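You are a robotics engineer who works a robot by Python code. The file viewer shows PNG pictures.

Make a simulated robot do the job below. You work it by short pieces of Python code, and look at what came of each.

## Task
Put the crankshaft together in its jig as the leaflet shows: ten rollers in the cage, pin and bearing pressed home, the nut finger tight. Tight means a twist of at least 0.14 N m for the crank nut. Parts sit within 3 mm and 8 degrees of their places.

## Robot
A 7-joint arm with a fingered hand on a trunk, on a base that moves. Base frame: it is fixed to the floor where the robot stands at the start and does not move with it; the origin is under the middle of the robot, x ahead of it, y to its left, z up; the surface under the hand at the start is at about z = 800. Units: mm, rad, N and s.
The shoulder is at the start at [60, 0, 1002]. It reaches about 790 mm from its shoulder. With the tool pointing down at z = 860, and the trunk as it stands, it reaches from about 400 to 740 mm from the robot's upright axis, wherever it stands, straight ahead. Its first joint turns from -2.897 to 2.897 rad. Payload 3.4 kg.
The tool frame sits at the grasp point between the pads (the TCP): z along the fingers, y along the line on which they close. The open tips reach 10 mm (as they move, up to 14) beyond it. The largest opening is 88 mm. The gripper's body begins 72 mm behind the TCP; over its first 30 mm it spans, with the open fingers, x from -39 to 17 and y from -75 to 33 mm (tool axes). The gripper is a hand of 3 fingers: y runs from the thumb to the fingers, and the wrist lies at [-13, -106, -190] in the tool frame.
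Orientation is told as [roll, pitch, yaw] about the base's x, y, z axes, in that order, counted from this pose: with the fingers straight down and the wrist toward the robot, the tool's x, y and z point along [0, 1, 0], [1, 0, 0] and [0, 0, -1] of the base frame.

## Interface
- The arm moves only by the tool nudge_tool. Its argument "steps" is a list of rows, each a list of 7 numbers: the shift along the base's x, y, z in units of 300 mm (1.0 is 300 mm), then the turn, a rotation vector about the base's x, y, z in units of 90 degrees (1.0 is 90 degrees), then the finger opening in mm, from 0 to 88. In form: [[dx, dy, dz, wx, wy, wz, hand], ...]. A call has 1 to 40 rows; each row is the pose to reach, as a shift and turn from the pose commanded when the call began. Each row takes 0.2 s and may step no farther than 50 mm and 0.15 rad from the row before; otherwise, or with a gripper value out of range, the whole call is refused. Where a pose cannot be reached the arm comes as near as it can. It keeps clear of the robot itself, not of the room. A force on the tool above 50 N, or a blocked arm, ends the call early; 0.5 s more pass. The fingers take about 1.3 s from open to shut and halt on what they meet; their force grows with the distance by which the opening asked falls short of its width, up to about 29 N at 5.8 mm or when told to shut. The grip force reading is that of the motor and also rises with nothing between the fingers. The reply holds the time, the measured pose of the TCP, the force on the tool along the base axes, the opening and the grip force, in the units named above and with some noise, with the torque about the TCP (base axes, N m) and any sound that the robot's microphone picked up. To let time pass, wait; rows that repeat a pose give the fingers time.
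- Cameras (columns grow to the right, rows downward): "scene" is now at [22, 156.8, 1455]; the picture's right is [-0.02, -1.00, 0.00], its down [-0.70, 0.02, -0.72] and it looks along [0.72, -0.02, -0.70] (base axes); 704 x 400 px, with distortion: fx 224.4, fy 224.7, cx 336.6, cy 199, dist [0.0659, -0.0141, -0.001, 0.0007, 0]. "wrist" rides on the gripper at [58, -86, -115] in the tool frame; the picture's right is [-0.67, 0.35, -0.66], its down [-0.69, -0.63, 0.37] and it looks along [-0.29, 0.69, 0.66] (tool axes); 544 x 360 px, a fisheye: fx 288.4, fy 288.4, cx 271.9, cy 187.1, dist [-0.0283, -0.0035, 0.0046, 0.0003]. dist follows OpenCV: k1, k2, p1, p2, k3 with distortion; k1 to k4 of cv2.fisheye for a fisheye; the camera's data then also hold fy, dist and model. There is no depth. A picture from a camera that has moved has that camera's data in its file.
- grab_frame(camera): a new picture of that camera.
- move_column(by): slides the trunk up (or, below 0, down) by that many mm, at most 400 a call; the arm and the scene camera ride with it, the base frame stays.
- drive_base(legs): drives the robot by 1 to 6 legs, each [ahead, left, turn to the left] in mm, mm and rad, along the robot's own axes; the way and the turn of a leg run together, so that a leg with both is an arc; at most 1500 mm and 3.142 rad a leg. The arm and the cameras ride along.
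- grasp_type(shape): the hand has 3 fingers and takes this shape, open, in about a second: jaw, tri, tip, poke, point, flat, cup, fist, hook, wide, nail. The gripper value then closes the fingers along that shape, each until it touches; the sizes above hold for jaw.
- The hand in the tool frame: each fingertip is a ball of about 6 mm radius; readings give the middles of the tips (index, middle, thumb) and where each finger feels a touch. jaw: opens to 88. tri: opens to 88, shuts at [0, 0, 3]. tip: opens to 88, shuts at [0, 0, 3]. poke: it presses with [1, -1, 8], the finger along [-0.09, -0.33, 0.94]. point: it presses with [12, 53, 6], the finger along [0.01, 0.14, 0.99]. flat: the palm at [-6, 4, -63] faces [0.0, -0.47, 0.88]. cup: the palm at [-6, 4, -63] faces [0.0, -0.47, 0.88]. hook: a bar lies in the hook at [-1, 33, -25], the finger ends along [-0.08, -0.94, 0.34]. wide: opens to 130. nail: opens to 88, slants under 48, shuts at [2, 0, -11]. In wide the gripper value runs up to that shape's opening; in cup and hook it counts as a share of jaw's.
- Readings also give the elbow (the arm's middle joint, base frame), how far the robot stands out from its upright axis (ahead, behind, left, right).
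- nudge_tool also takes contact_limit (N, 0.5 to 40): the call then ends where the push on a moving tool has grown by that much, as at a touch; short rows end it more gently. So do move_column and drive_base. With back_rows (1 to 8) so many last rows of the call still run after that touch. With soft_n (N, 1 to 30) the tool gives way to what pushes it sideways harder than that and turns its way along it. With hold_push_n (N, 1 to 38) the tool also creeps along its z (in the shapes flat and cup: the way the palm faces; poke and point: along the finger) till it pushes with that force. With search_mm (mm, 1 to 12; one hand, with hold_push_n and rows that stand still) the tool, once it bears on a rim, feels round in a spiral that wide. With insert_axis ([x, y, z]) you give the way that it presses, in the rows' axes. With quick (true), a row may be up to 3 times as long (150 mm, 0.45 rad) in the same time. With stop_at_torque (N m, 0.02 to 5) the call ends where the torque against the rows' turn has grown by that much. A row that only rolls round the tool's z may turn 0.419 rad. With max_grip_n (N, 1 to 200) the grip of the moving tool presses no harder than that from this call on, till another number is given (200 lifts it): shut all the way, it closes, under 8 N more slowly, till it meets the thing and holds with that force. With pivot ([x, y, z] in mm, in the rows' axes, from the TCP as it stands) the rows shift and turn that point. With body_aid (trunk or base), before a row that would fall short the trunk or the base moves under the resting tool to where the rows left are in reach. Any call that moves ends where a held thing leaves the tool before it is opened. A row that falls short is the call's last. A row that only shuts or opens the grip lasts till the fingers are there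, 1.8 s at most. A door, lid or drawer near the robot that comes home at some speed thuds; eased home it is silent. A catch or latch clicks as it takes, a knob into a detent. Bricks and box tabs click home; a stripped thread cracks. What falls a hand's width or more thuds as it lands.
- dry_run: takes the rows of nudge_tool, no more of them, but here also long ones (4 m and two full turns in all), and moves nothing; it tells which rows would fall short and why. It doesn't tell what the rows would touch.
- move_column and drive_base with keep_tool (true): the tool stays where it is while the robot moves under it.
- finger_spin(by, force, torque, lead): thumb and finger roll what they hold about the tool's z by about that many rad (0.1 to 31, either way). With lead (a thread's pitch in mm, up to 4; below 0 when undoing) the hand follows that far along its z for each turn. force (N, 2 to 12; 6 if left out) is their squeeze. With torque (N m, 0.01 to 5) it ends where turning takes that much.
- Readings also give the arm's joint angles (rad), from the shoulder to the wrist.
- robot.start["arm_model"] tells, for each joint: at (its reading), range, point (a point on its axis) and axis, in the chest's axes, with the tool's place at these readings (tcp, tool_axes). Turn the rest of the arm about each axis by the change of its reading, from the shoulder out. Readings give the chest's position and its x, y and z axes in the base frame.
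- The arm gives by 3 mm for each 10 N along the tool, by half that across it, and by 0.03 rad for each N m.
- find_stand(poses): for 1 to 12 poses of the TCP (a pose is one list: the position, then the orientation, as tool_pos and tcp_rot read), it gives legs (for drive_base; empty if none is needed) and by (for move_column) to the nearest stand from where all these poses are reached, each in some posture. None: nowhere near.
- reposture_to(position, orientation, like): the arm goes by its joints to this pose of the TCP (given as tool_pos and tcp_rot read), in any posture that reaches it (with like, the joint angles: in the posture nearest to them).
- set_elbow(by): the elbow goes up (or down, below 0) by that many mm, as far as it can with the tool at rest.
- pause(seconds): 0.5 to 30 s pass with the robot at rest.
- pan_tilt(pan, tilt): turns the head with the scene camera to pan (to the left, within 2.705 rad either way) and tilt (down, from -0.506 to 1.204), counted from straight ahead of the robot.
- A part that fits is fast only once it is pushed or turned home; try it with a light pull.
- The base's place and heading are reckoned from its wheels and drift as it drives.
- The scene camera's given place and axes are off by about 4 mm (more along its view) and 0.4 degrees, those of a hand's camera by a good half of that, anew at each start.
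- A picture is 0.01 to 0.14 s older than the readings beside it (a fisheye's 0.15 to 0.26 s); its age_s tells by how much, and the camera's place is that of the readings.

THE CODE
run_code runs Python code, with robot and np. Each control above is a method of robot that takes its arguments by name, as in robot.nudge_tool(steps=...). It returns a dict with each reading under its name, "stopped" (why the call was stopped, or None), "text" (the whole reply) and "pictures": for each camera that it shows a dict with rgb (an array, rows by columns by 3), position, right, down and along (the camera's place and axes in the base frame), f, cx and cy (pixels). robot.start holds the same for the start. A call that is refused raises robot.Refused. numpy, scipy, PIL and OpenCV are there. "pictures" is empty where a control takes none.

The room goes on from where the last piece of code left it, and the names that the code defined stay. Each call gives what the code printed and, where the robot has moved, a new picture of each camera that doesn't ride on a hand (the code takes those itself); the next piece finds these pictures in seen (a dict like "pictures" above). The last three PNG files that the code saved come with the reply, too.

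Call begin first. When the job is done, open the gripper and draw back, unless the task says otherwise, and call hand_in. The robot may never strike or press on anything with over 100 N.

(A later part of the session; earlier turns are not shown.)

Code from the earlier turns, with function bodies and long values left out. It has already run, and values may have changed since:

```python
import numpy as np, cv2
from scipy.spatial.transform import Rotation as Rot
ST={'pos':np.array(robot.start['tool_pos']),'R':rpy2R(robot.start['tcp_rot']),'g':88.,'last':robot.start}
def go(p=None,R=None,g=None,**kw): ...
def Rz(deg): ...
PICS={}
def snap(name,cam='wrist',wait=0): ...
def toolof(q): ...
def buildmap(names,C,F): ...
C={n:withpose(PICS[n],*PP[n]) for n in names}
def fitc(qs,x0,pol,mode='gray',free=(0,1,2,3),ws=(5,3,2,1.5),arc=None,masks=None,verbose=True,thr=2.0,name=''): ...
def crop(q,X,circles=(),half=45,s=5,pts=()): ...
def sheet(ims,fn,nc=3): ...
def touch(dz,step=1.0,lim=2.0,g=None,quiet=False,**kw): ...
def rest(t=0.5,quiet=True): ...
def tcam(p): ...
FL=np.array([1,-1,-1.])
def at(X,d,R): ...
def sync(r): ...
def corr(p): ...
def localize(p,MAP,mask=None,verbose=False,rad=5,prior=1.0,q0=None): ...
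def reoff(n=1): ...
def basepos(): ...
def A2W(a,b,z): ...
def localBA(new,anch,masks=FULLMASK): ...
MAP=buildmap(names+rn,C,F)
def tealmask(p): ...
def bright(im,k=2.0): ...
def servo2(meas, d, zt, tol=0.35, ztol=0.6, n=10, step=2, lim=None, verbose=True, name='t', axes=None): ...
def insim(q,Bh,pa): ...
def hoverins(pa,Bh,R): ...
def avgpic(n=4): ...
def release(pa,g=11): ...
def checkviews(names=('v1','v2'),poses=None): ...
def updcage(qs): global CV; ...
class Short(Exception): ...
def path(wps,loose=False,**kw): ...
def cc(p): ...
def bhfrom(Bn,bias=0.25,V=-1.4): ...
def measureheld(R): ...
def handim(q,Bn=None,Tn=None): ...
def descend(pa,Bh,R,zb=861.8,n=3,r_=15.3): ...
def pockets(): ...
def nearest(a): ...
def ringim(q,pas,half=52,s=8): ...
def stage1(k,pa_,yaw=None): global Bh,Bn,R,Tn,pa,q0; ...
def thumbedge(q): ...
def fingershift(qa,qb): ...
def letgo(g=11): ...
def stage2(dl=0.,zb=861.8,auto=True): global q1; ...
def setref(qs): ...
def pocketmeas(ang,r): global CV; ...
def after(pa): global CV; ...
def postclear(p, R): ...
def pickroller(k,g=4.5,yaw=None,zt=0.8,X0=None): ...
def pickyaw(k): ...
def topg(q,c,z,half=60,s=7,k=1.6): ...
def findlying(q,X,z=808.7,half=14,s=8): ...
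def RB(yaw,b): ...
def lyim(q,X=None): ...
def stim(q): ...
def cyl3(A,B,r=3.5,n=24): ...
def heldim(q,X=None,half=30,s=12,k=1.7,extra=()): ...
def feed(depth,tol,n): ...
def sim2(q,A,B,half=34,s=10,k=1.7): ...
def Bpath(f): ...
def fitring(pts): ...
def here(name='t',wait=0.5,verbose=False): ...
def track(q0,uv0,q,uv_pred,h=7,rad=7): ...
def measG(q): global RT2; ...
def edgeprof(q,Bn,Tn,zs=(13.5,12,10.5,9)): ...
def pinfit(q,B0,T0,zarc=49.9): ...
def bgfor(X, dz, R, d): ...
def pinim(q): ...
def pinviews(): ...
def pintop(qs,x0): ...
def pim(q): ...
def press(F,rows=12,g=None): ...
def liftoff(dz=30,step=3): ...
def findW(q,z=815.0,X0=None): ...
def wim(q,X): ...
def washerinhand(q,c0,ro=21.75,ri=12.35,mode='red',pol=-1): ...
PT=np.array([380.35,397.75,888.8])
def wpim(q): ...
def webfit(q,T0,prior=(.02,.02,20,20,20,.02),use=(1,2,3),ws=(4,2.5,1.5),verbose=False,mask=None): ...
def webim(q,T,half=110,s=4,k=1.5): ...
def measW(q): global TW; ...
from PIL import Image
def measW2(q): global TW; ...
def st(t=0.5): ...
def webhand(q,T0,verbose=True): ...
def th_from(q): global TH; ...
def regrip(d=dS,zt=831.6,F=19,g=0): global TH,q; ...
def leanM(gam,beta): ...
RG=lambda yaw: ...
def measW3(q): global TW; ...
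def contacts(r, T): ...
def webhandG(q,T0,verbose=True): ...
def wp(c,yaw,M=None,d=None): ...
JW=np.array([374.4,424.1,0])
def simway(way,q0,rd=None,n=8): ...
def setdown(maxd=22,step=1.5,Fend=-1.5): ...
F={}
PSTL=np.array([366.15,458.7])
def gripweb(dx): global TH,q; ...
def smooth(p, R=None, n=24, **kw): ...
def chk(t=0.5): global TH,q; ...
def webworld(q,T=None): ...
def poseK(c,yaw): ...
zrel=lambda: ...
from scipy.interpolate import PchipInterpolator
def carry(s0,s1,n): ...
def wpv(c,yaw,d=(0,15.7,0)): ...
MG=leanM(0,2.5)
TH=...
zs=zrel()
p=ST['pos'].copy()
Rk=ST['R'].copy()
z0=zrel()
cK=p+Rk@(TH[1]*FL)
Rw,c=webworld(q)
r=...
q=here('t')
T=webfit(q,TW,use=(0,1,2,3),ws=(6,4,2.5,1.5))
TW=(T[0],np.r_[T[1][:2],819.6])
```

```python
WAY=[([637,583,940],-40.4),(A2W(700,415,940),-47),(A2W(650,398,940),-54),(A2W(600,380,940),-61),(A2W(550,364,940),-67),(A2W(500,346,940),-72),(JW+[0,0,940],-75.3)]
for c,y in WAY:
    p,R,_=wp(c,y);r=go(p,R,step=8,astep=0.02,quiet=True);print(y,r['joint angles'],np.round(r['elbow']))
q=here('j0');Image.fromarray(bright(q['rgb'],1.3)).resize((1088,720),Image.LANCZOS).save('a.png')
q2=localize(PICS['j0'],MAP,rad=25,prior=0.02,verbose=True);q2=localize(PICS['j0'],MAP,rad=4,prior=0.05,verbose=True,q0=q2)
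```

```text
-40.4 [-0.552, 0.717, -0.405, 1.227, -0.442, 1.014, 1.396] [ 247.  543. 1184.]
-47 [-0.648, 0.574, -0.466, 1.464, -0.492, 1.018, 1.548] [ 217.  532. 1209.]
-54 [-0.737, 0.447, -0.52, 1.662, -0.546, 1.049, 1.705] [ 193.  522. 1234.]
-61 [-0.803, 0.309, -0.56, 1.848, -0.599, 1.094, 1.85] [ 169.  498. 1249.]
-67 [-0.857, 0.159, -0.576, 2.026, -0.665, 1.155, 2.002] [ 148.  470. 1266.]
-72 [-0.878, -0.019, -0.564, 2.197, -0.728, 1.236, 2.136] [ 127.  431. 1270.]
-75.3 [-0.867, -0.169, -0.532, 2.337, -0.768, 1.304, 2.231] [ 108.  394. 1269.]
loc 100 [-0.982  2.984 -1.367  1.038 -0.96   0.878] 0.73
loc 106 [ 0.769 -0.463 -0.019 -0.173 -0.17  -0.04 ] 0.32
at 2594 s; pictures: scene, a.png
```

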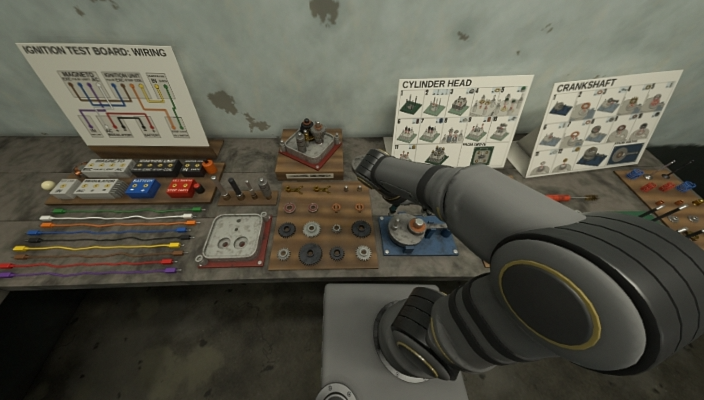

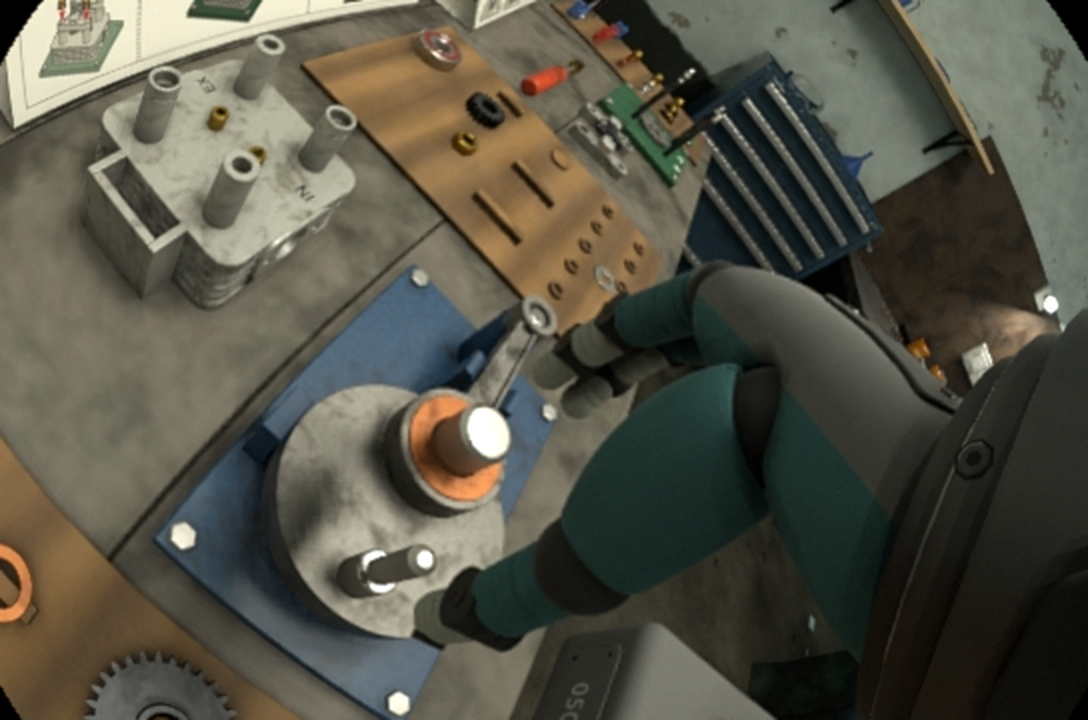

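```python
q=reoff();print(basepos())
LN=[]
for i,o in enumerate([(30,20,940),(-12,30,935),(25,-28,935),(-8,-22,930),(0,0,935),(0,0,914)]):
    p,R,_=wp(JW+np.array(o),-75.3);go(p,R,step=10,astep=0.06,quiet=True);n='M%d'%i;here(n);LN.append(n);C[n]=localize(PICS[n],MAP,verbose=True)
print(ST['last']['joint angles'])
localBA(LN,['ja'])
MAPM=buildmap(LN,C,F);print(MAPM[0].shape,len(np.unique(MAPM[0],axis=0)))
for n in LN:C[n]=localize(PICS[n],MAPM,verbose=True,q0=C[n],rad=3,prior=0.3)
qs=[C[n] for n in LN]
PTM=fitc(qs,[*PT[:3],10.3],-1,'gray',free=(0,1,2,3),ws=(4,3,2,1.5),masks=[tealmask(q) for q in qs])
PSM=fitc(qs,[*PSTL,899,2.8],-1,'gray',free=(0,1,2,3),ws=(4,3,2,1.5),masks=[tealmask(q) for q in qs])
sheet([bright(crop(C[n],PTM,circles=[PTM],half=28,s=5),1.0) for n in LN]+[bright(crop(C[n],[*PSM[:2],890],circles=[(*PSM[:2],868.8,6.15),(*PSM[:2],896,5),PSM],half=28,s=5),1.1) for n in LN],'a.png',6)
```

```text
loc 112 [-1.801  1.924 -0.577  0.667 -0.911  0.551] 0.64
loc 105 [ 0.373  0.786 -0.206  0.142 -0.023  0.207] 0.31
OFF yaw mrad -1.9 shift at tool [ 0.981 -4.271  0.99 ]
[128.643 382.493  12.556]
loc 116 [ 0.346  1.497  1.527 -2.16  -0.885  1.19 ] 0.28
loc 90 [ 1.156  1.51   2.001 -0.788 -0.514  1.455] 0.37
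loc 113 [ 0.328  2.93   2.091 -0.125 -0.427  0.783] 0.34
loc 89 [-1.457  3.412  1.948 -0.482  0.521  0.693] 0.37
loc 99 [0.523 1.405 0.272 0.056 0.543 0.979] 0.31
loc 63 [ 0.488  0.038  0.492 -0.377  0.122  1.764] 0.35
[-0.873, -0.096, -0.553, 2.37, -0.766, 1.208, 2.271]
[('M0', 'M1', 364), ('M0', 'M2', 423), ('M0', 'M3', 305), ('M0', 'M4', 395), ('M0', 'M5', 312), ('M0', 'ja', 7), ('M1', 'M2', 314), ('M1', 'M3', 400), ('M1', 'M4', 489), ('M1', 'M5', 453), ('M1', 'ja', 4), ('M2', 'M3', 363), ('M2', 'M4', 439), ('M2', 'M5', 310), ('M2', 'ja', 13), ('M3', 'M4', 451), ('M3', 'M5', 412), ('M3', 'ja', 4), ('M4', 'M5', 492), ('M4', 'ja', 8)]
[[-0.33   0.378 -0.435  0.266  0.119 -0.03 ]
 [-1.46   0.535 -0.619  0.188  0.416 -0.175]
 [-0.341 -1.235 -0.331 -0.201 -0.112 -0.233]
 [ 2.035 -1.327  0.287 -0.283 -0.542  0.147]
 [-0.228  0.434  1.247 -0.045 -0.144  0.099]
 [-0.388  1.265  0.493  0.423 -0.301 -0.059]]
(967, 3) 258
loc 199 [-0.116  0.273 -0.079  0.087  0.026  0.03 ] 0.08
loc 164 [-0.116 -0.027 -0.038  0.019  0.035 -0.051] 0.09
loc 196 [-0.131 -0.333  0.152 -0.081  0.024 -0.079] 0.09
loc 166 [-0.297  0.263 -0.06   0.05   0.069 -0.002] 0.1
loc 176 [ 0.125 -0.043 -0.043 -0.009 -0.056  0.034] 0.1
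loc 136 [ 0.703 -0.3    0.005 -0.066 -0.123  0.069] 0.12
 [379.662 397.876 888.77    9.882] n 369 med 0.25
 [365.772 458.693 899.165   2.574] n 295 med 0.24
at 2605 s; pictures: scene, a.png
```

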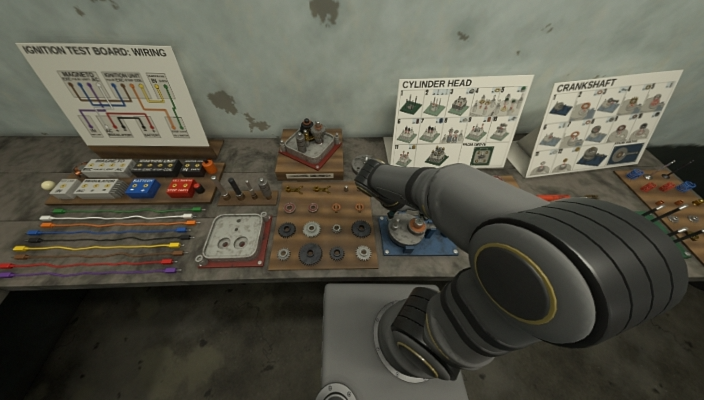

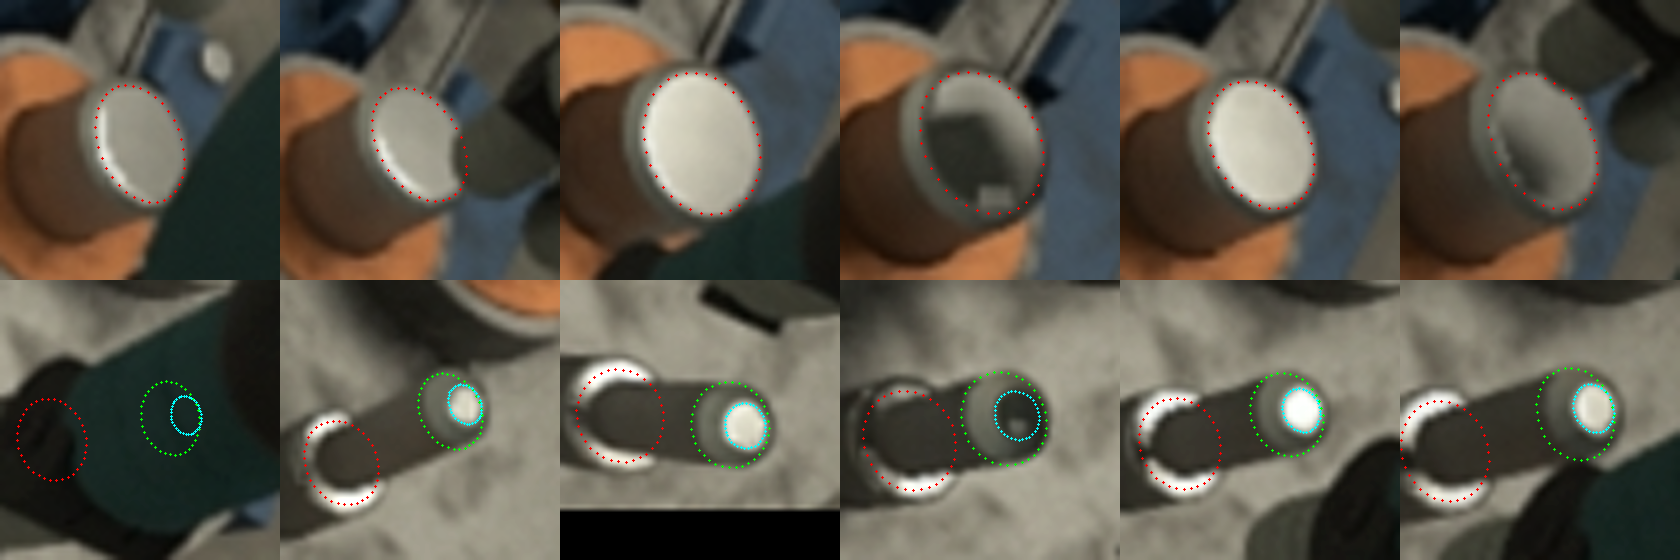

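```python
for c,y in WAY[::-1]:
    p,R,_=wp(c,y);r=go(p,R,step=12,astep=0.04,quiet=True)
print(r['joint angles'])
go(None,None,80,hold=1,quiet=True);go(None,None,75,hold=1,quiet=True)
go(ST['pos']+[0,0,-45],step=10,quiet=True)
q=here('t');T=webfit(q,TW,use=(0,1,2,3),ws=(12,9,6,4,2.5,1.5));TW=(T[0],np.r_[T[1][:2],819.6]);yw=np.degrees(np.arctan2(T[0][1,0],T[0][0,0]));print(T[1],yw);ims=[webim(q,TW,s=3,half=130)]
R1=RG(yw+1.3);go(None,R1,quiet=True)
dG=np.array([-1.2,43.2,3.0])-27.0*MG[:,1]-7.5*MG[:,2];zG=at([0,0,819.6],dG,R1)[2]
q,X,e,ok=servo2(measW3,dG,zG+45,tol=1.0,ztol=2,n=3,step=6,lim=3)
q,X,e,ok=servo2(measW3,dG,zG+16,tol=0.6,ztol=1.0,n=5,step=3,lim=2);ims.append(webim(q,TW,s=3,half=130))
r=st();TH=webhandG(q,th_from(q));contacts(r,TH);sheet(ims,'a.png',2)
```

```text
[-0.557, 0.735, -0.415, 1.199, -0.428, 1.028, 1.386]
[639.088 581.548 819.611] -41.599640649685824
  err [ -0.88  -3.42 -29.46];  err [-0.91  0.93  0.73];  err [ 0.35  0.03 -0.47]; ok
  err [  0.35   0.01 -29.46];  err [-0.76  0.76  0.76];  err [ 0.48 -0.62  0.36];  err [0.39 0.28 0.24]; ok
F [0.23, -0.51, 0.24] tq [-0.02, 0.01, 0.0] gap 75.8 grip 0.1 [[4.9, 43.0, 3.7], [-9.2, 43.7, 3.7], [0.4, -43.3, 3.2]] None
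web rel [ 0.37  0.5  15.78] | world [637.6 581.2 819.5] tilt deg [-0.12  0.71] yaw -41.81
   tips [[5.7, 26.3, 7.6], [-8.4, 27.0, 7.6], [1.2, -59.9, 4.3]]
   touch []
at 2629 s; pictures: scene, a.png
```

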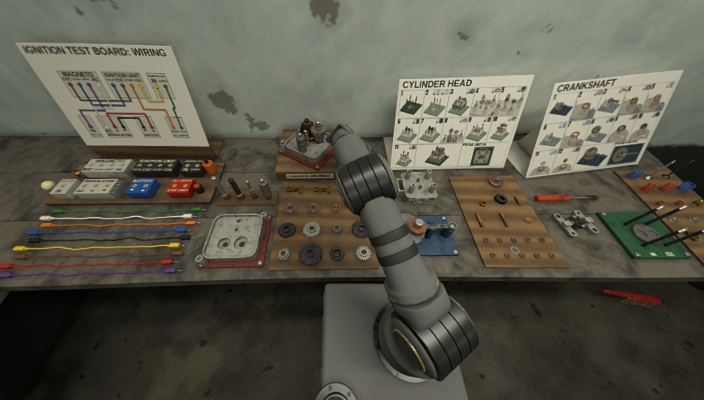

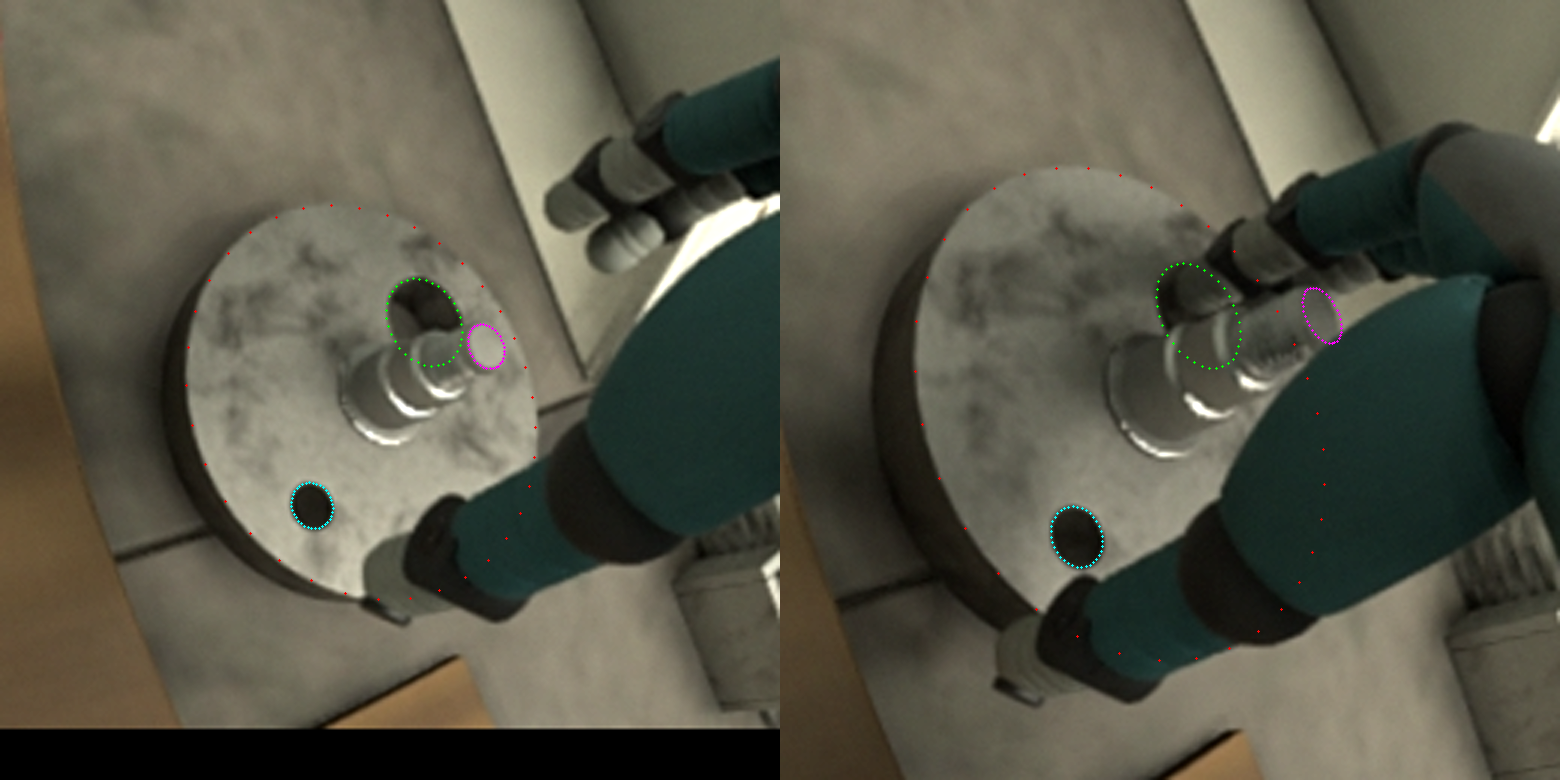

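```python
go(ST['pos']+0.8*(R1@MG[:,0]),step=1,quiet=True)
for dz in(4,4,4,4):
    r=touch(dz,step=1,lim=5,quiet=True);r2=st();q=corr(snap('t'));X=measW3(q);TH=webhandG(q,th_from(q));contacts(r2,TH)
    if r['stopped'] or r2['mean force'][2]>6:break
zz=zrel()
if not r['stopped'] and zz<2.5:
    if zz>0.3:go(ST['pos']+[0,0,-zz-0.3],step=1,quiet=True)
    go(None,None,55,hold=2,max_grip_n=8,quiet=True);chk()
    go(None,None,25,hold=3,max_grip_n=200,quiet=True);st(0.7);r2=chk(0.7);zs=zrel();qB=q;THB=TH
    if r2['grip_force']>27:
        r=go(ST['pos']+[0,0,13],step=0.5,quiet=True,loose=True);chk(1.0);print('slip at lift',zrel()-zs)
sheet([webim(tcam(q),TH,s=3,half=130)],'a.png',1)
```

```text
F [0.28, 0.23, -0.05] tq [-0.02, -0.04, -0.02] gap 75.8 grip 0.0 [[4.9, 43.0, 3.7], [-9.2, 43.7, 3.7], [0.4, -43.3, 3.2]] None
web rel [ 0.05  0.07 12.84] | world [637.9 581.2 820.5] tilt deg [-0.22  0.65] yaw -41.57
   tips [[6.0, 26.8, 4.6], [-8.1, 27.5, 4.7], [1.5, -59.5, 1.4]]
   touch []
F [0.06, -0.04, 0.29] tq [-0.01, 0.0, 0.02] gap 75.8 grip 0.0 [[4.9, 43.0, 3.7], [-9.2, 43.7, 3.7], [0.4, -43.3, 3.2]] None
web rel [-0.34  0.52  8.69] | world [638.6 581.2 819.9] tilt deg [-0.21  0.78] yaw -41.56
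   tips [[6.4, 26.3, 0.5], [-7.7, 27.0, 0.5], [1.9, -59.9, -2.8]]
   touch []
F [0.25, 0.09, 0.08] tq [0.01, 0.02, -0.03] gap 75.8 grip 0.1 [[4.9, 43.0, 3.7], [-9.2, 43.7, 3.7], [0.4, -43.3, 3.2]] None
web rel [-0.4   0.63  4.79] | world [638.2 581.2 819.6] tilt deg [-0.29  0.42] yaw -41.42
   tips [[6.5, 26.2, -3.4], [-7.6, 26.9, -3.4], [2.0, -60.0, -6.7]]
   touch []
F [0.11, 0.71, 1.15] tq [0.0, -0.03, 0.03] gap 76.2 grip 0.1 [[4.4, 44.0, 2.4], [-9.2, 43.7, 3.7], [0.4, -43.3, 3.2]] [[9.1, 42.9, -1.2], [-14.2, 49.2, -1.9], None]
web rel [-0.56  0.92  2.14] | world [637.8 581.6 819.3] tilt deg [-0.59 -0.01] yaw -40.95
   tips [[6.2, 26.9, -4.7], [-7.4, 26.6, -6.0], [2.2, -60.3, -9.3]]
   touch [[10.9, 25.6, -1.2], [-12.4, 31.9, -0.2], None]
F [-0.11, 0.68, 1.04] tq [-0.04, -0.06, 0.0] gap 65.0 grip 7.8 [[4.4, 36.8, 3.1], [-9.0, 39.0, 3.1], [-0.1, -39.8, 3.3]] [[7.2, 36.1, 0.3], [-11.8, 37.0, 3.4], [0.3, -35.0, 3.1]]
web rel [-0.39  0.06 -0.51] | world [639.2 581.5 818.5] tilt deg [-0.56 -0.09] yaw -40.84
   tips [[6.0, 20.5, -8.4], [-7.4, 22.7, -8.3], [1.5, -56.0, -11.9]]
   touch [[8.8, 19.7, -5.6], [-10.2, 20.8, -8.7], [1.9, -51.2, -11.5]]
F [-1.5, 1.0, 1.1] tq [0.06, 0.04, -0.07] gap 61.0 grip 28.8 [[3.8, 35.9, 2.9], [-7.0, 37.1, 2.9], [1.1, -38.0, 3.1]] [[4.7, 34.1, 2.6], [-10.3, 34.6, 3.1], [-0.9, -35.0, 3.9]]
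F [-1.64, 1.09, 0.89] tq [0.0, 0.03, -0.05] gap 61.0 grip 29.5 [[3.8, 35.9, 2.9], [-7.0, 37.1, 2.9], [1.1, -38.0, 3.1]] [[5.1, 33.9, 3.5], [-9.8, 34.3, 3.0], [0.0, -35.2, 3.4]]
web rel [-0.15  0.4  -0.69] | world [639.  582.1 818.5] tilt deg [-0.48 -0.43] yaw -40.98
   tips [[5.1, 19.3, -8.4], [-5.7, 20.5, -8.4], [2.4, -54.5, -11.8]]
   touch [[6.4, 17.3, -9.1], [-8.5, 17.7, -8.6], [1.3, -51.7, -12.0]]
F [0.3, -0.1, -12.99] tq [0.16, 0.14, 0.02] gap 59.8 grip 29.2 [[3.8, 35.9, 2.9], [-7.4, 37.4, 4.2], [0.0, -37.4, 3.4]] [[5.1, 34.7, 3.0], [-10.8, 34.8, 2.3], [-0.5, -34.9, 2.7]]
web rel [-0.73  0.47  0.2 ] | world [636.7 580.6 830.2] tilt deg [-0.23 -0.59] yaw -40.31
   tips [[5.7, 19.2, -7.5], [-5.5, 20.8, -8.8], [1.9, -54.0, -11.2]]
   touch [[7.0, 18.0, -7.7], [-8.9, 18.1, -7.0], [1.4, -51.5, -10.4]]
slip at lift 0.8936642606053748
at 2649 s; pictures: scene, a.png
```

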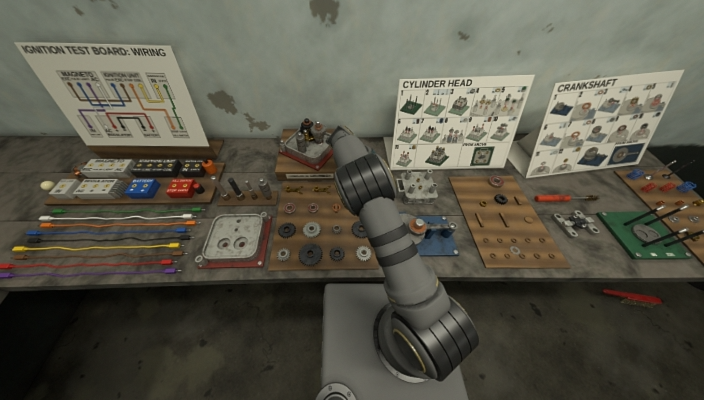

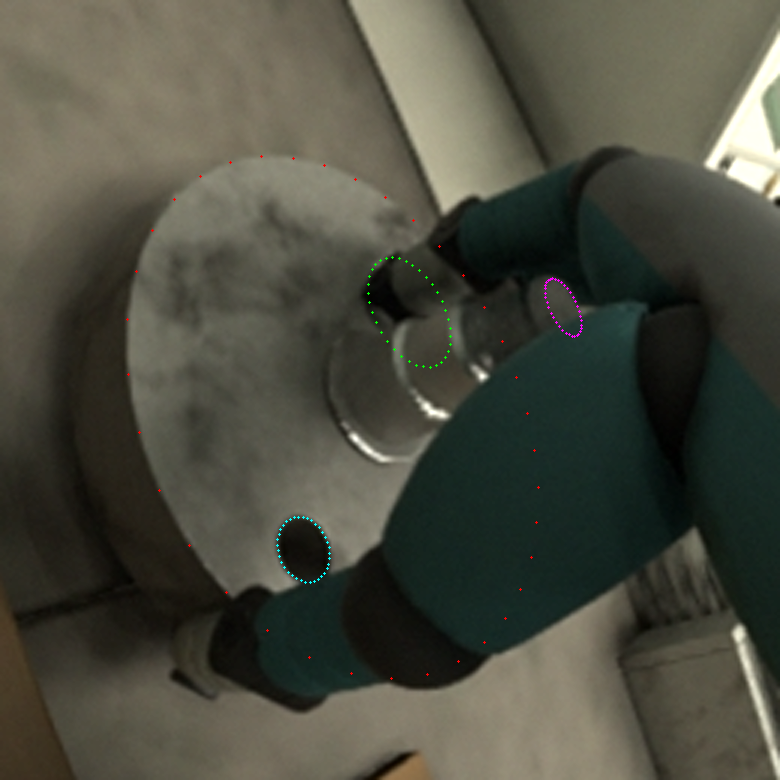

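```python
RK=ST['R'].copy();dK=TH[1]*FL;z0=zrel();Rw,c=webworld(q);ywK=np.degrees(np.arctan2(Rw[1,0],Rw[0,0]))
def poseK(c,yaw):
    R=Rz(yaw-ywK)@RK;return at(c,dK,R),R
YT=np.degrees(np.arctan2(PTM[1]-PSM[1],PTM[0]-PSM[0]));CT=np.r_[PSM[:2],0]+35.5*np.array([np.cos(np.radians(YT)),np.sin(np.radians(YT)),0]);print(YT,CT)
KW=np.array([np.r_[c[:2],938,y] for c,y in [([637,581],ywK)]+[(c,y-1.3) for c,y in WAY[1:-1]]+[(CT,YT)]])
sK=np.r_[0,np.cumsum(np.linalg.norm(np.diff(KW*[1,1,1,3.5],axis=0),axis=1))];sK/=sK[-1];spl=PchipInterpolator(sK,KW)
r=smooth(poseK([637,581,938],ywK)[0],n=36);chk();print('slip',zrel()-z0)
for s0,s1 in((0,0.33),(0.33,0.66),(0.66,1.0)):
    if r['stopped'] or zrel()-z0>2.5:break
    r=carry(s0,s1,36);chk();print('slip',zrel()-z0,r['joint angles'])
Image.fromarray(bright(q['rgb'],1.3)).resize((1088,720),Image.LANCZOS).save('b.png');sheet([webim(tcam(q),TH,s=3,half=130)],'a.png',1)
```

```text
-77.13499539519373 [373.676 424.084   0.   ]
F [0.24, -0.17, -13.2] tq [0.19, 0.18, 0.04] gap 59.8 grip 29.2 [[3.8, 35.9, 2.9], [-7.4, 37.4, 4.2], [0.0, -37.4, 3.4]] [[4.8, 33.7, 3.1], [-10.3, 34.7, 3.7], [-0.1, -35.4, 3.4]]
web rel [-0.55  0.22  0.03] | world [638.5 582.6 937. ] tilt deg [-0.35 -1.01] yaw -40.72
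   tips [[5.5, 19.5, -7.7], [-5.7, 21.0, -8.9], [1.7, -53.7, -11.4]]
   touch [[6.5, 17.3, -8.0], [-8.6, 18.3, -8.5], [1.6, -51.7, -11.3]]
slip -0.17417897034371674
F [0.14, 0.28, -13.13] tq [0.18, 0.15, 0.04] gap 60.1 grip 29.0 [[3.8, 35.9, 2.9], [-7.4, 37.4, 4.2], [0.0, -37.4, 3.4]] [[6.5, 33.7, 2.7], [-11.1, 35.3, 3.8], [-0.9, -35.6, 3.2]]
web rel [-0.82  0.59  0.76] | world [554.  533.1 935.6] tilt deg [-0.49 -0.81] yaw -55.21
   tips [[5.8, 19.1, -7.0], [-5.4, 20.7, -8.2], [2.0, -54.1, -10.7]]
   touch [[8.5, 16.9, -6.9], [-9.1, 18.6, -7.9], [1.1, -52.3, -10.4]]
slip 0.5622436754809907 [-0.749, 0.478, -0.545, 1.63, -0.51, 1.052, 1.688]
F [0.09, -0.02, -13.19] tq [0.21, 0.05, -0.01] gap 61.9 grip 28.7 [[3.8, 35.9, 2.9], [-7.4, 37.4, 4.2], [0.0, -37.4, 3.4]] [[5.9, 33.5, 2.9], [-10.2, 35.1, 3.5], [-0.4, -35.4, 2.4]]
web rel [-0.8   0.81  1.15] | world [467.5 482.3 935. ] tilt deg [-0.6  -0.41] yaw -67.47
   tips [[5.8, 18.9, -6.6], [-5.4, 20.4, -7.8], [2.0, -54.3, -10.3]]
   touch [[7.9, 16.5, -6.7], [-8.2, 18.1, -7.2], [1.6, -52.4, -9.2]]
slip 0.9514101604978916 [-0.885, 0.209, -0.609, 1.979, -0.623, 1.15, 1.983]
F [0.02, -0.24, -13.09] tq [0.2, 0.04, 0.0] gap 61.8 grip 28.7 [[3.8, 35.9, 2.9], [-9.0, 37.2, 3.7], [0.0, -37.4, 3.4]] [[4.2, 33.8, 2.7], [-11.5, 35.1, 2.6], [-0.4, -34.8, 3.2]]
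web rel [-0.59 -0.1   1.03] | world [374.1 425.8 935.8] tilt deg [-0.05 -1.27] yaw -77.8
   tips [[5.6, 19.8, -6.7], [-7.2, 21.1, -7.4], [1.8, -53.4, -10.4]]
   touch [[6.0, 17.7, -6.6], [-9.7, 19.0, -6.4], [1.4, -50.8, -10.1]]
slip 0.8288225623253219 [-0.908, -0.157, -0.572, 2.328, -0.754, 1.314, 2.251]
at 2681 s; pictures: scene, b.png, a.png
```

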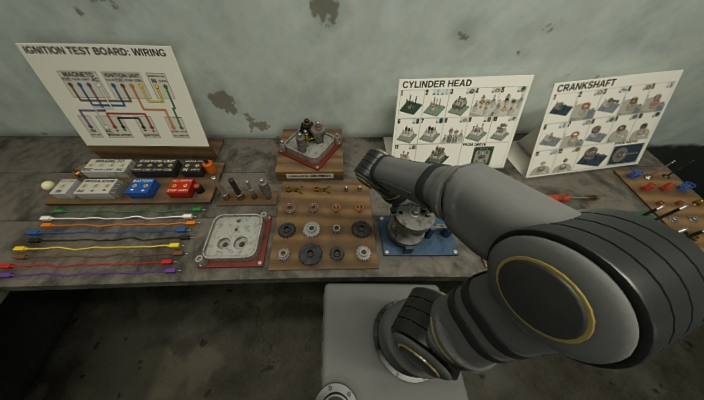

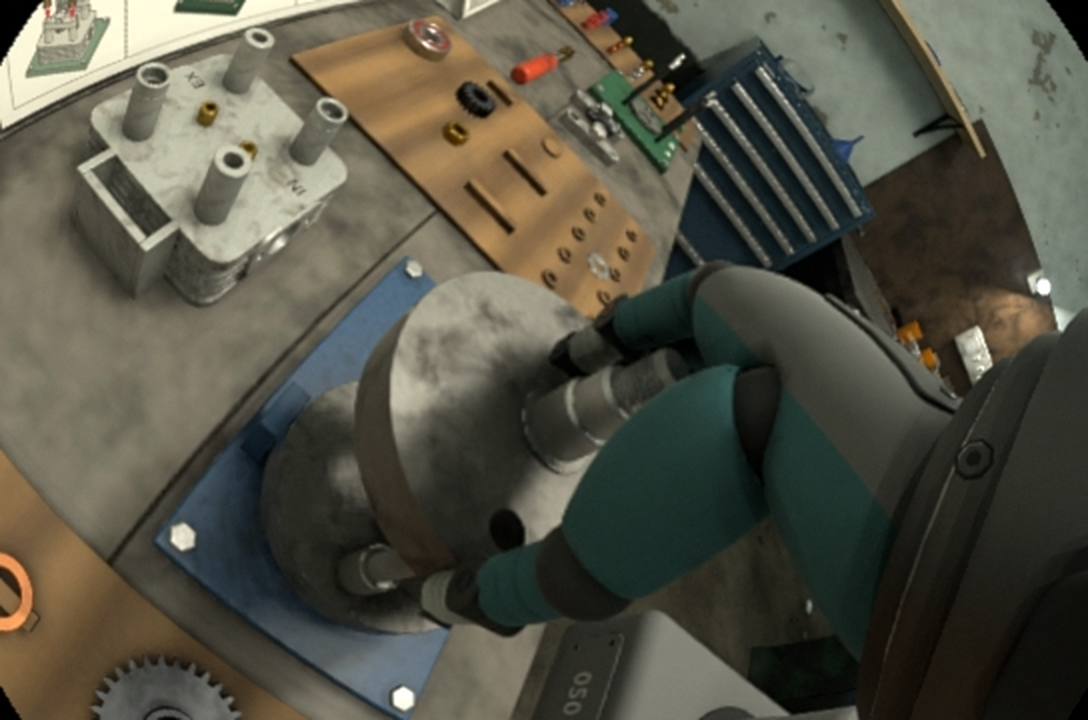

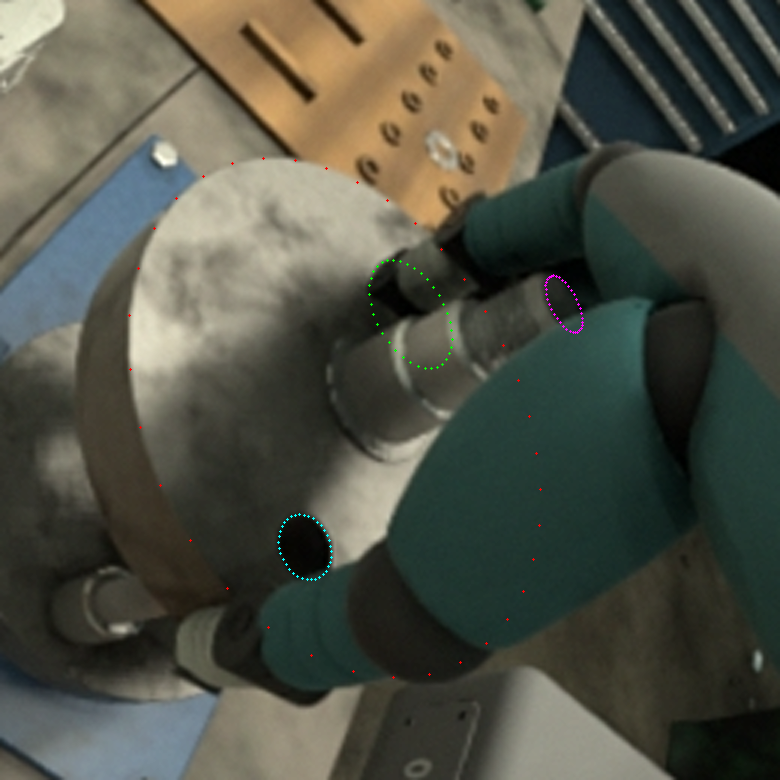

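```python
def hereM(name='t',wait=0.5):
    rest(wait);p=snap(name);q=localize(p,MAPM,rad=8,prior=0.3);q=localize(p,MAPM,rad=3,prior=0.1,q0=q);C[name]=q;return q
def webW(q,verbose=True):
    global TH
    for k in range(2):TH=webfit(tcam(q),TH,prior=(.02,.02,.02,.3,.3,.02),use=(0,2),ws=(3,2,1.5))
    Rw,c=webworld(q);gb=c+Rw@[-35.5,0,-20];pb=c+Rw@[26.9,0,-20]
    if verbose:print('n',q['nloc'],'web',c.round(2),'tilt',np.degrees(Rw[:2,2]).round(2),'yaw',np.degrees(np.arctan2(Rw[1,0],Rw[0,0])).round(2),'| guide err',(PSM[:2]-gb[:2]).round(2),'z',gb[2].round(1),'| pin err',(PTM[:2]-pb[:2]).round(2),'z',pb[2].round(1),'rel',(MG.T@(TH[1]*FL-dG)).round(2))
    return Rw,c,gb,pb
q=hereM();webW(q)
def webstep(zt,q,level=True,**kw):
    Rw,c,gb,pb=webW(q,False);dy=np.radians(YT)-np.arctan2(Rw[1,0],Rw[0,0])
    rv=np.array([0,0,dy if abs(dy)>0.008 else 0])
    if level:
        tv=np.cross(Rw[:,2],[0,0,1.])
        if np.linalg.norm(tv)>0.015:rv+=tv*0.7
    Rr=Rot.from_rotvec(rv).as_matrix();t,_=toolof(q);cb=c+Rw@[0,0,-20];goal=np.r_[CT[:2],zt-20]
    d=goal+Rr@(t-cb)-t
    return smooth(ST['pos']+d,Rr@ST['R'],n=int(np.clip(np.linalg.norm(d)*1.2,3,20)),**kw)
r=webstep(924,q);q=hereM();webW(q)
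r=webstep(923,q,False);q=hereM();webW(q);st()
sheet([webim(tcam(q),TH,s=3,half=130)],'a.png',1)
```

```text
n 147 web [373.74 425.68 938.43] tilt [ 0.87 -0.91] yaw -78.42 | guide err [-0.55 -2.07] z 919.1 | pin err [ 0.82 -1.77] z 917.9 rel [-0.83 -0.89 -0.4 ]
n 149 web [374.9  423.37 923.32] tilt [-0.41 -0.37] yaw -77.78 | guide err [-1.76  0.49] z 903.5 | pin err [-1.07  0.66] z 903.2 rel [-0.37 -0.2   0.42]
n 130 web [373.22 423.86 923.53] tilt [-0.01 -0.43] yaw -76.21 | guide err [1.01 0.21] z 903.8 | pin err [ 0.03 -0.  ] z 903.3 rel [-0.69 -0.4   0.36]
F [0.43, 0.3, -12.91] tq [0.19, 0.07, -0.01] gap 61.9 grip 29.1 [[3.8, 35.9, 2.9], [-7.7, 38.2, 4.5], [-0.1, -38.2, 2.7]] [[6.3, 33.6, 2.9], [-10.4, 35.8, 4.9], [-0.1, -34.7, 2.2]]
at 2687 s; pictures: scene, a.png
```

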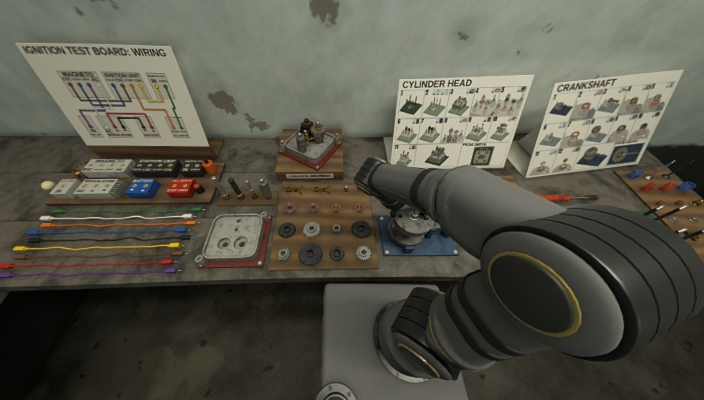

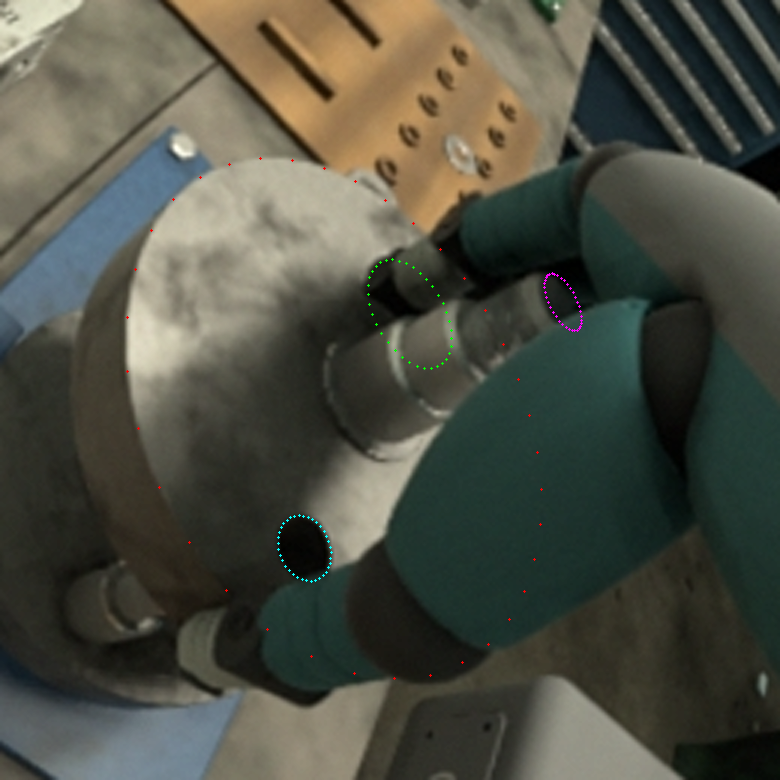

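```python
for i in range(4):
    r=go(ST['pos']+[0.15 if i<2 else 0,0,-3],step=0.6,quiet=True,loose=True);r2=st();q=hereM(wait=0.5);Rw,c,gb,pb=webW(q)
    if r['stopped'] or r2['mean force'][2]>-10.5 or np.hypot(*r2['mean force'][:2])>3:break
sheet([webim(tcam(q),TH,s=3,half=130)],'a.png',1)
```

```text
F [0.1, 0.08, -12.84] tq [0.21, 0.02, -0.03] gap 62.0 grip 28.6 [[3.8, 35.9, 2.9], [-7.7, 38.2, 4.5], [-0.1, -38.2, 2.7]] [[6.4, 34.1, 3.2], [-10.6, 36.9, 4.1], [0.2, -35.0, 2.8]]
n 126 web [373.08 424.23 920.1 ] tilt [-0.09 -0.23] yaw -77.13 | guide err [ 0.57 -0.22] z 900.2 | pin err [ 0.56 -0.21] z 900.0 rel [-0.52 -0.63 -0.12]
F [0.33, 1.64, -9.94] tq [0.3, -0.01, -0.01] gap 61.8 grip 29.3 [[3.8, 35.9, 2.9], [-7.7, 38.2, 4.5], [0.7, -38.1, 3.4]] [[6.0, 33.8, 3.3], [-11.1, 34.8, 3.6], [0.6, -35.0, 3.3]]
n 121 web [372.97 424.97 919.26] tilt [-0.58 -0.8 ] yaw -78.28 | guide err [-0.2  -1.31] z 899.7 | pin err [ 1.02 -1.03] z 899.0 rel [-0.46 -1.33 -1.04]
at 2692 s; pictures: scene, a.png
```

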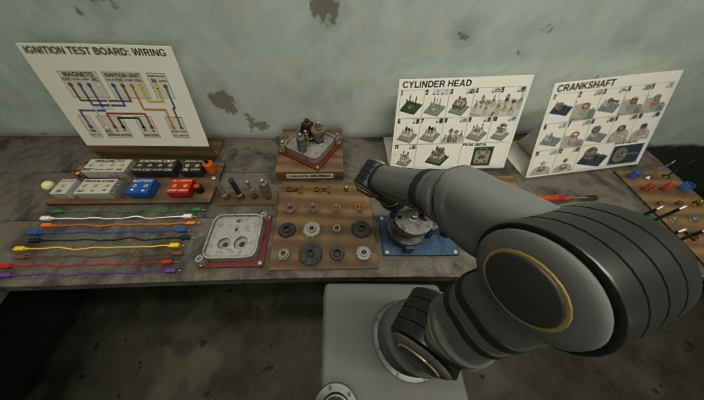

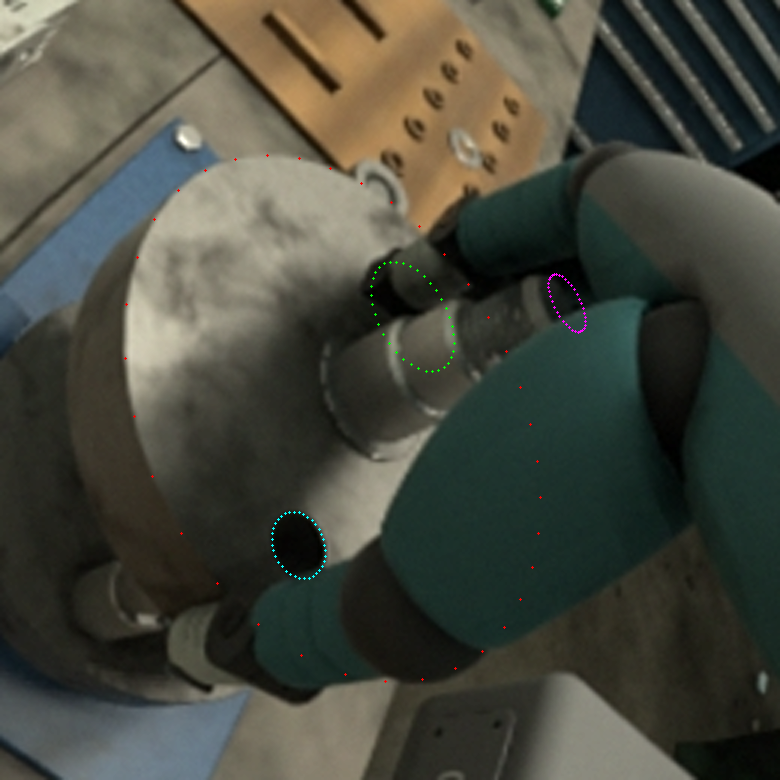

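```python
def webdown(n,dz=2,k=0.35,Fstop=-7):
    global q
    r2=ST['last']
    for i in range(n):
        f=np.array(r2['mean force']);lat=np.clip(f[:2]*k,-1,1)*(np.hypot(*f[:2])>0.7)
        r=go(ST['pos']+[lat[0],lat[1],-dz],step=0.5,quiet=True,loose=True);r2=st();q=localize(snap('t'),MAPM,rad=5,prior=0.1);webW(q);print('  tcp',toolof(q)[0].round(1),{k:v for k,v in r.items() if 'heard' in k})
        if r['stopped'] or r2['mean force'][2]>Fstop or np.hypot(*r2['mean force'][:2])>5:break
go(ST['pos']+[0.2,1.0,0],step=0.5,quiet=True,loose=True);st()
webdown(4,1.5)
```

```text
F [-0.07, 0.31, -12.47] tq [0.19, 0.04, 0.02] gap 61.8 grip 29.0 [[3.8, 35.9, 2.9], [-8.0, 38.0, 4.3], [0.7, -38.1, 3.4]] [[6.5, 34.3, 2.4], [-10.9, 34.2, 4.2], [0.1, -35.0, 2.1]]
F [0.18, 0.7, -13.06] tq [0.21, 0.04, -0.01] gap 61.7 grip 29.4 [[3.8, 35.9, 2.9], [-8.0, 38.0, 4.3], [0.7, -38.1, 3.4]] [[6.0, 33.6, 3.3], [-11.3, 34.7, 4.1], [1.3, -34.7, 3.2]]
n 133 web [374.04 424.09 913.49] tilt [-0.57  0.15] yaw -76.63 | guide err [-0.25  0.12] z 893.3 | pin err [-0.79  0.01] z 893.6 rel [-0.49  0.07  0.81]
  tcp [371.5 440.3 907.8] {}
F [2.65, 0.08, -12.72] tq [0.21, 0.02, -0.07] gap 61.7 grip 28.8 [[3.8, 35.9, 2.9], [-8.0, 38.0, 4.3], [0.3, -38.2, 3.5]] [[5.9, 33.6, 2.8], [-11.0, 36.2, 3.4], [0.1, -34.8, 2.8]]
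n 122 web [374.   424.32 913.11] tilt [-1.1  -0.32] yaw -76.0 | guide err [-0.03 -0.18] z 893.1 | pin err [-1.23 -0.45] z 893.1 rel [-0.4   0.31  1.19]
  tcp [371.3 440.7 907.7] {}
F [0.19, 0.58, -13.47] tq [0.21, 0.03, 0.03] gap 61.7 grip 29.1 [[3.8, 35.9, 2.9], [-9.0, 38.0, 3.1], [0.3, -38.2, 3.5]] [[5.8, 33.6, 3.2], [-11.1, 36.3, 2.8], [-0.8, -34.9, 2.8]]
n 127 web [375.05 424.06 911.36] tilt [-0.29  0.19] yaw -74.93 | guide err [-0.15  0.42] z 891.2 | pin err [-2.48 -0.15] z 891.5 rel [-0.69  0.54  1.41]
  tcp [372.6 440.8 906.2] {}
F [0.06, -0.2, -13.1] tq [0.22, 0.1, 0.0] gap 61.8 grip 29.2 [[3.8, 35.9, 2.9], [-9.2, 38.1, 3.0], [0.3, -38.2, 3.5]] [[6.1, 33.3, 3.0], [-10.4, 36.9, 2.7], [-1.3, -34.4, 3.0]]
n 118 web [375.68 424.89 909.41] tilt [0.13 0.16] yaw -75.5 | guide err [-0.98 -0.51] z 889.3 | pin err [-2.72 -0.91] z 889.5 rel [-0.68  0.04  1.  ]
  tcp [373.3 441.1 903.9] {}
at 2699 s; pictures: scene
```

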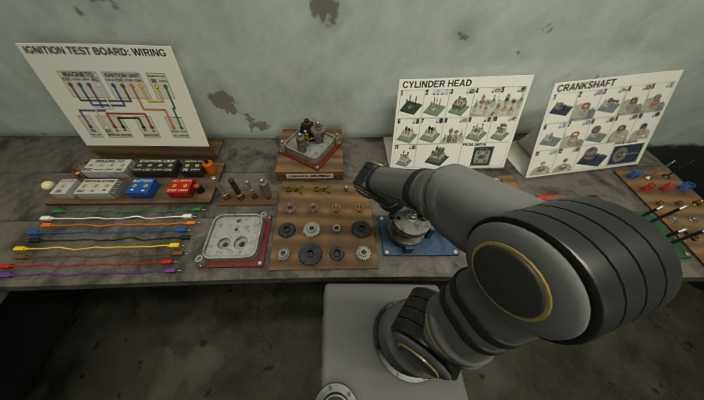

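```python
def turnpost(deg,sh=(0,0,0)):
    t,_=toolof(q);pv=np.r_[PSM[:2],t[2]];return smooth(ST['pos']+(pv+Rz(deg)@(t-pv)-t)+np.array(sh),Rz(deg)@ST['R'],n=5)
r=turnpost(-1.6,(-0.4,-0.2,0.3));st();q=hereM();webW(q);print(toolof(q)[0])
sheet([webim(tcam(q),TH,s=3,half=130)],'a.png',1)
```

```text
F [-0.52, 0.98, -13.03] tq [0.25, 0.04, -0.02] gap 61.8 grip 29.0 [[3.8, 35.9, 2.9], [-9.3, 37.3, 2.5], [1.4, -38.2, 2.9]] [[5.1, 34.3, 2.8], [-10.9, 34.5, 3.2], [0.5, -34.9, 3.3]]
n 130 web [374.03 422.96 908.69] tilt [-0.24  0.05] yaw -77.04 | guide err [-0.38  1.16] z 888.6 | pin err [-0.48  1.15] z 888.7 rel [-0.82  1.28  2.58]
[371.956 440.499 904.797]
at 2702 s; pictures: scene, a.png
```

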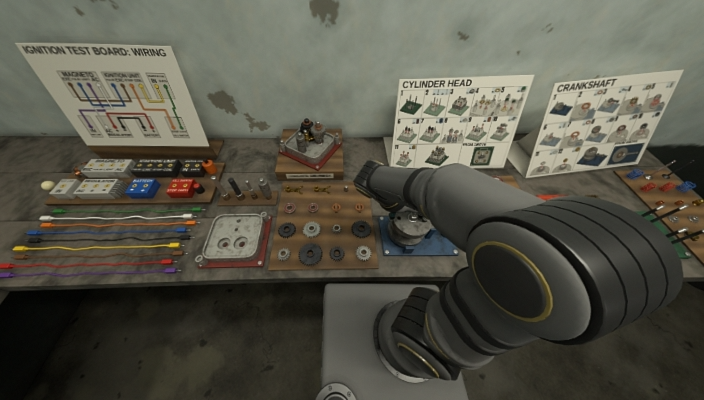

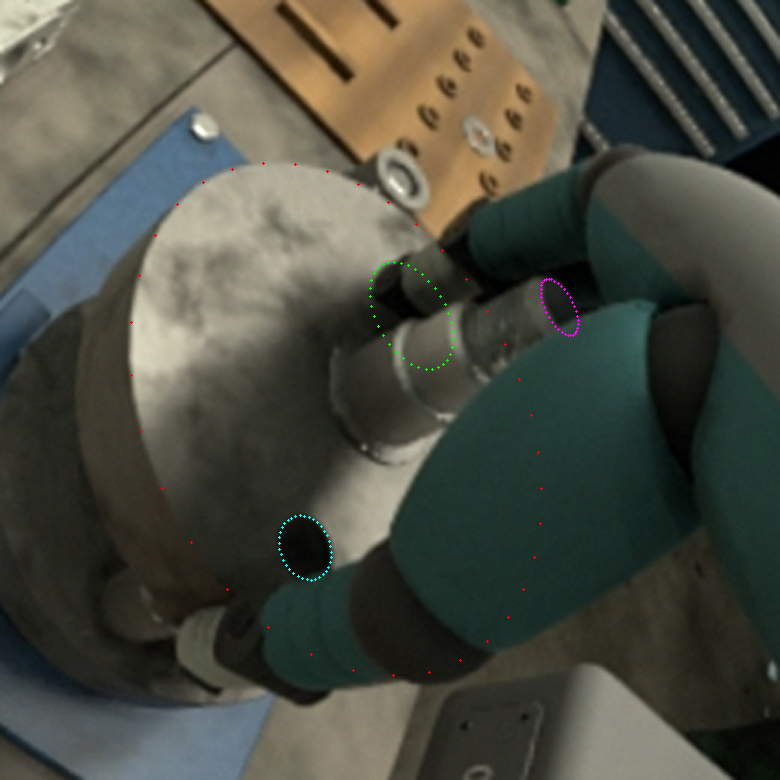

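```python
webdown(6,1.2,k=0.25,Fstop=-3)
sheet([webim(tcam(q),TH,s=3,half=130)],'a.png',1)
```

```text
F [-0.19, 2.4, -12.48] tq [0.25, 0.02, -0.02] gap 62.1 grip 28.7 [[3.8, 35.9, 2.9], [-9.3, 37.3, 2.5], [0.8, -38.4, 2.8]] [[4.8, 33.4, 3.0], [-10.6, 34.4, 3.2], [0.0, -34.5, 2.7]]
n 131 web [373.63 424.89 909.38] tilt [ 0.73 -0.3 ] yaw -78.7 | guide err [-0.65 -1.11] z 889.7 | pin err [ 1.01 -0.74] z 889.2 rel [-0.83 -0.93  0.  ]
  tcp [372.1 440.3 902.9] {}
stopped=stopped in row 3: the held thing left the tool; the commanded pose is now the measured one | clock=2704.7 | tool_pos=[375.3, 445.7, 914.4] | tcp_rot=[0.015, -0.066, -1.333] | ft_force=[0.3, -5.3, 3.9] | ft_torque=[-0.1, 0.31, -0.11] | finger_gap=16.5 | grip_force=26.1 {'touch': [[0.7, 14.7, -14.9], [-11.1, 20.3, 4.5], None], "joints allow a turn about the tool's z of": [2.443, -0.349], 'stopped in row 3': 'the held thing left the tool; the commanded pose is now the measured one'}
F [-1.77, 3.42, 8.15] tq [-0.39, 0.08, -0.08] gap 13.2 grip 0.0 [[5.2, 5.1, 0.8], [-10.1, 7.6, -0.4], [-1.1, 1.1, -2.9]] None
n 133 web [378.2  421.53 917.2 ] tilt [0.3 0.3] yaw -74.42 | guide err [-2.78  3.07] z 897.1 | pin err [-5.66  2.36] z 897.3 rel [0.15 5.11 6.55]
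  tcp [374.2 442.6 917. ] {}
at 2705 s; pictures: scene, a.png
```

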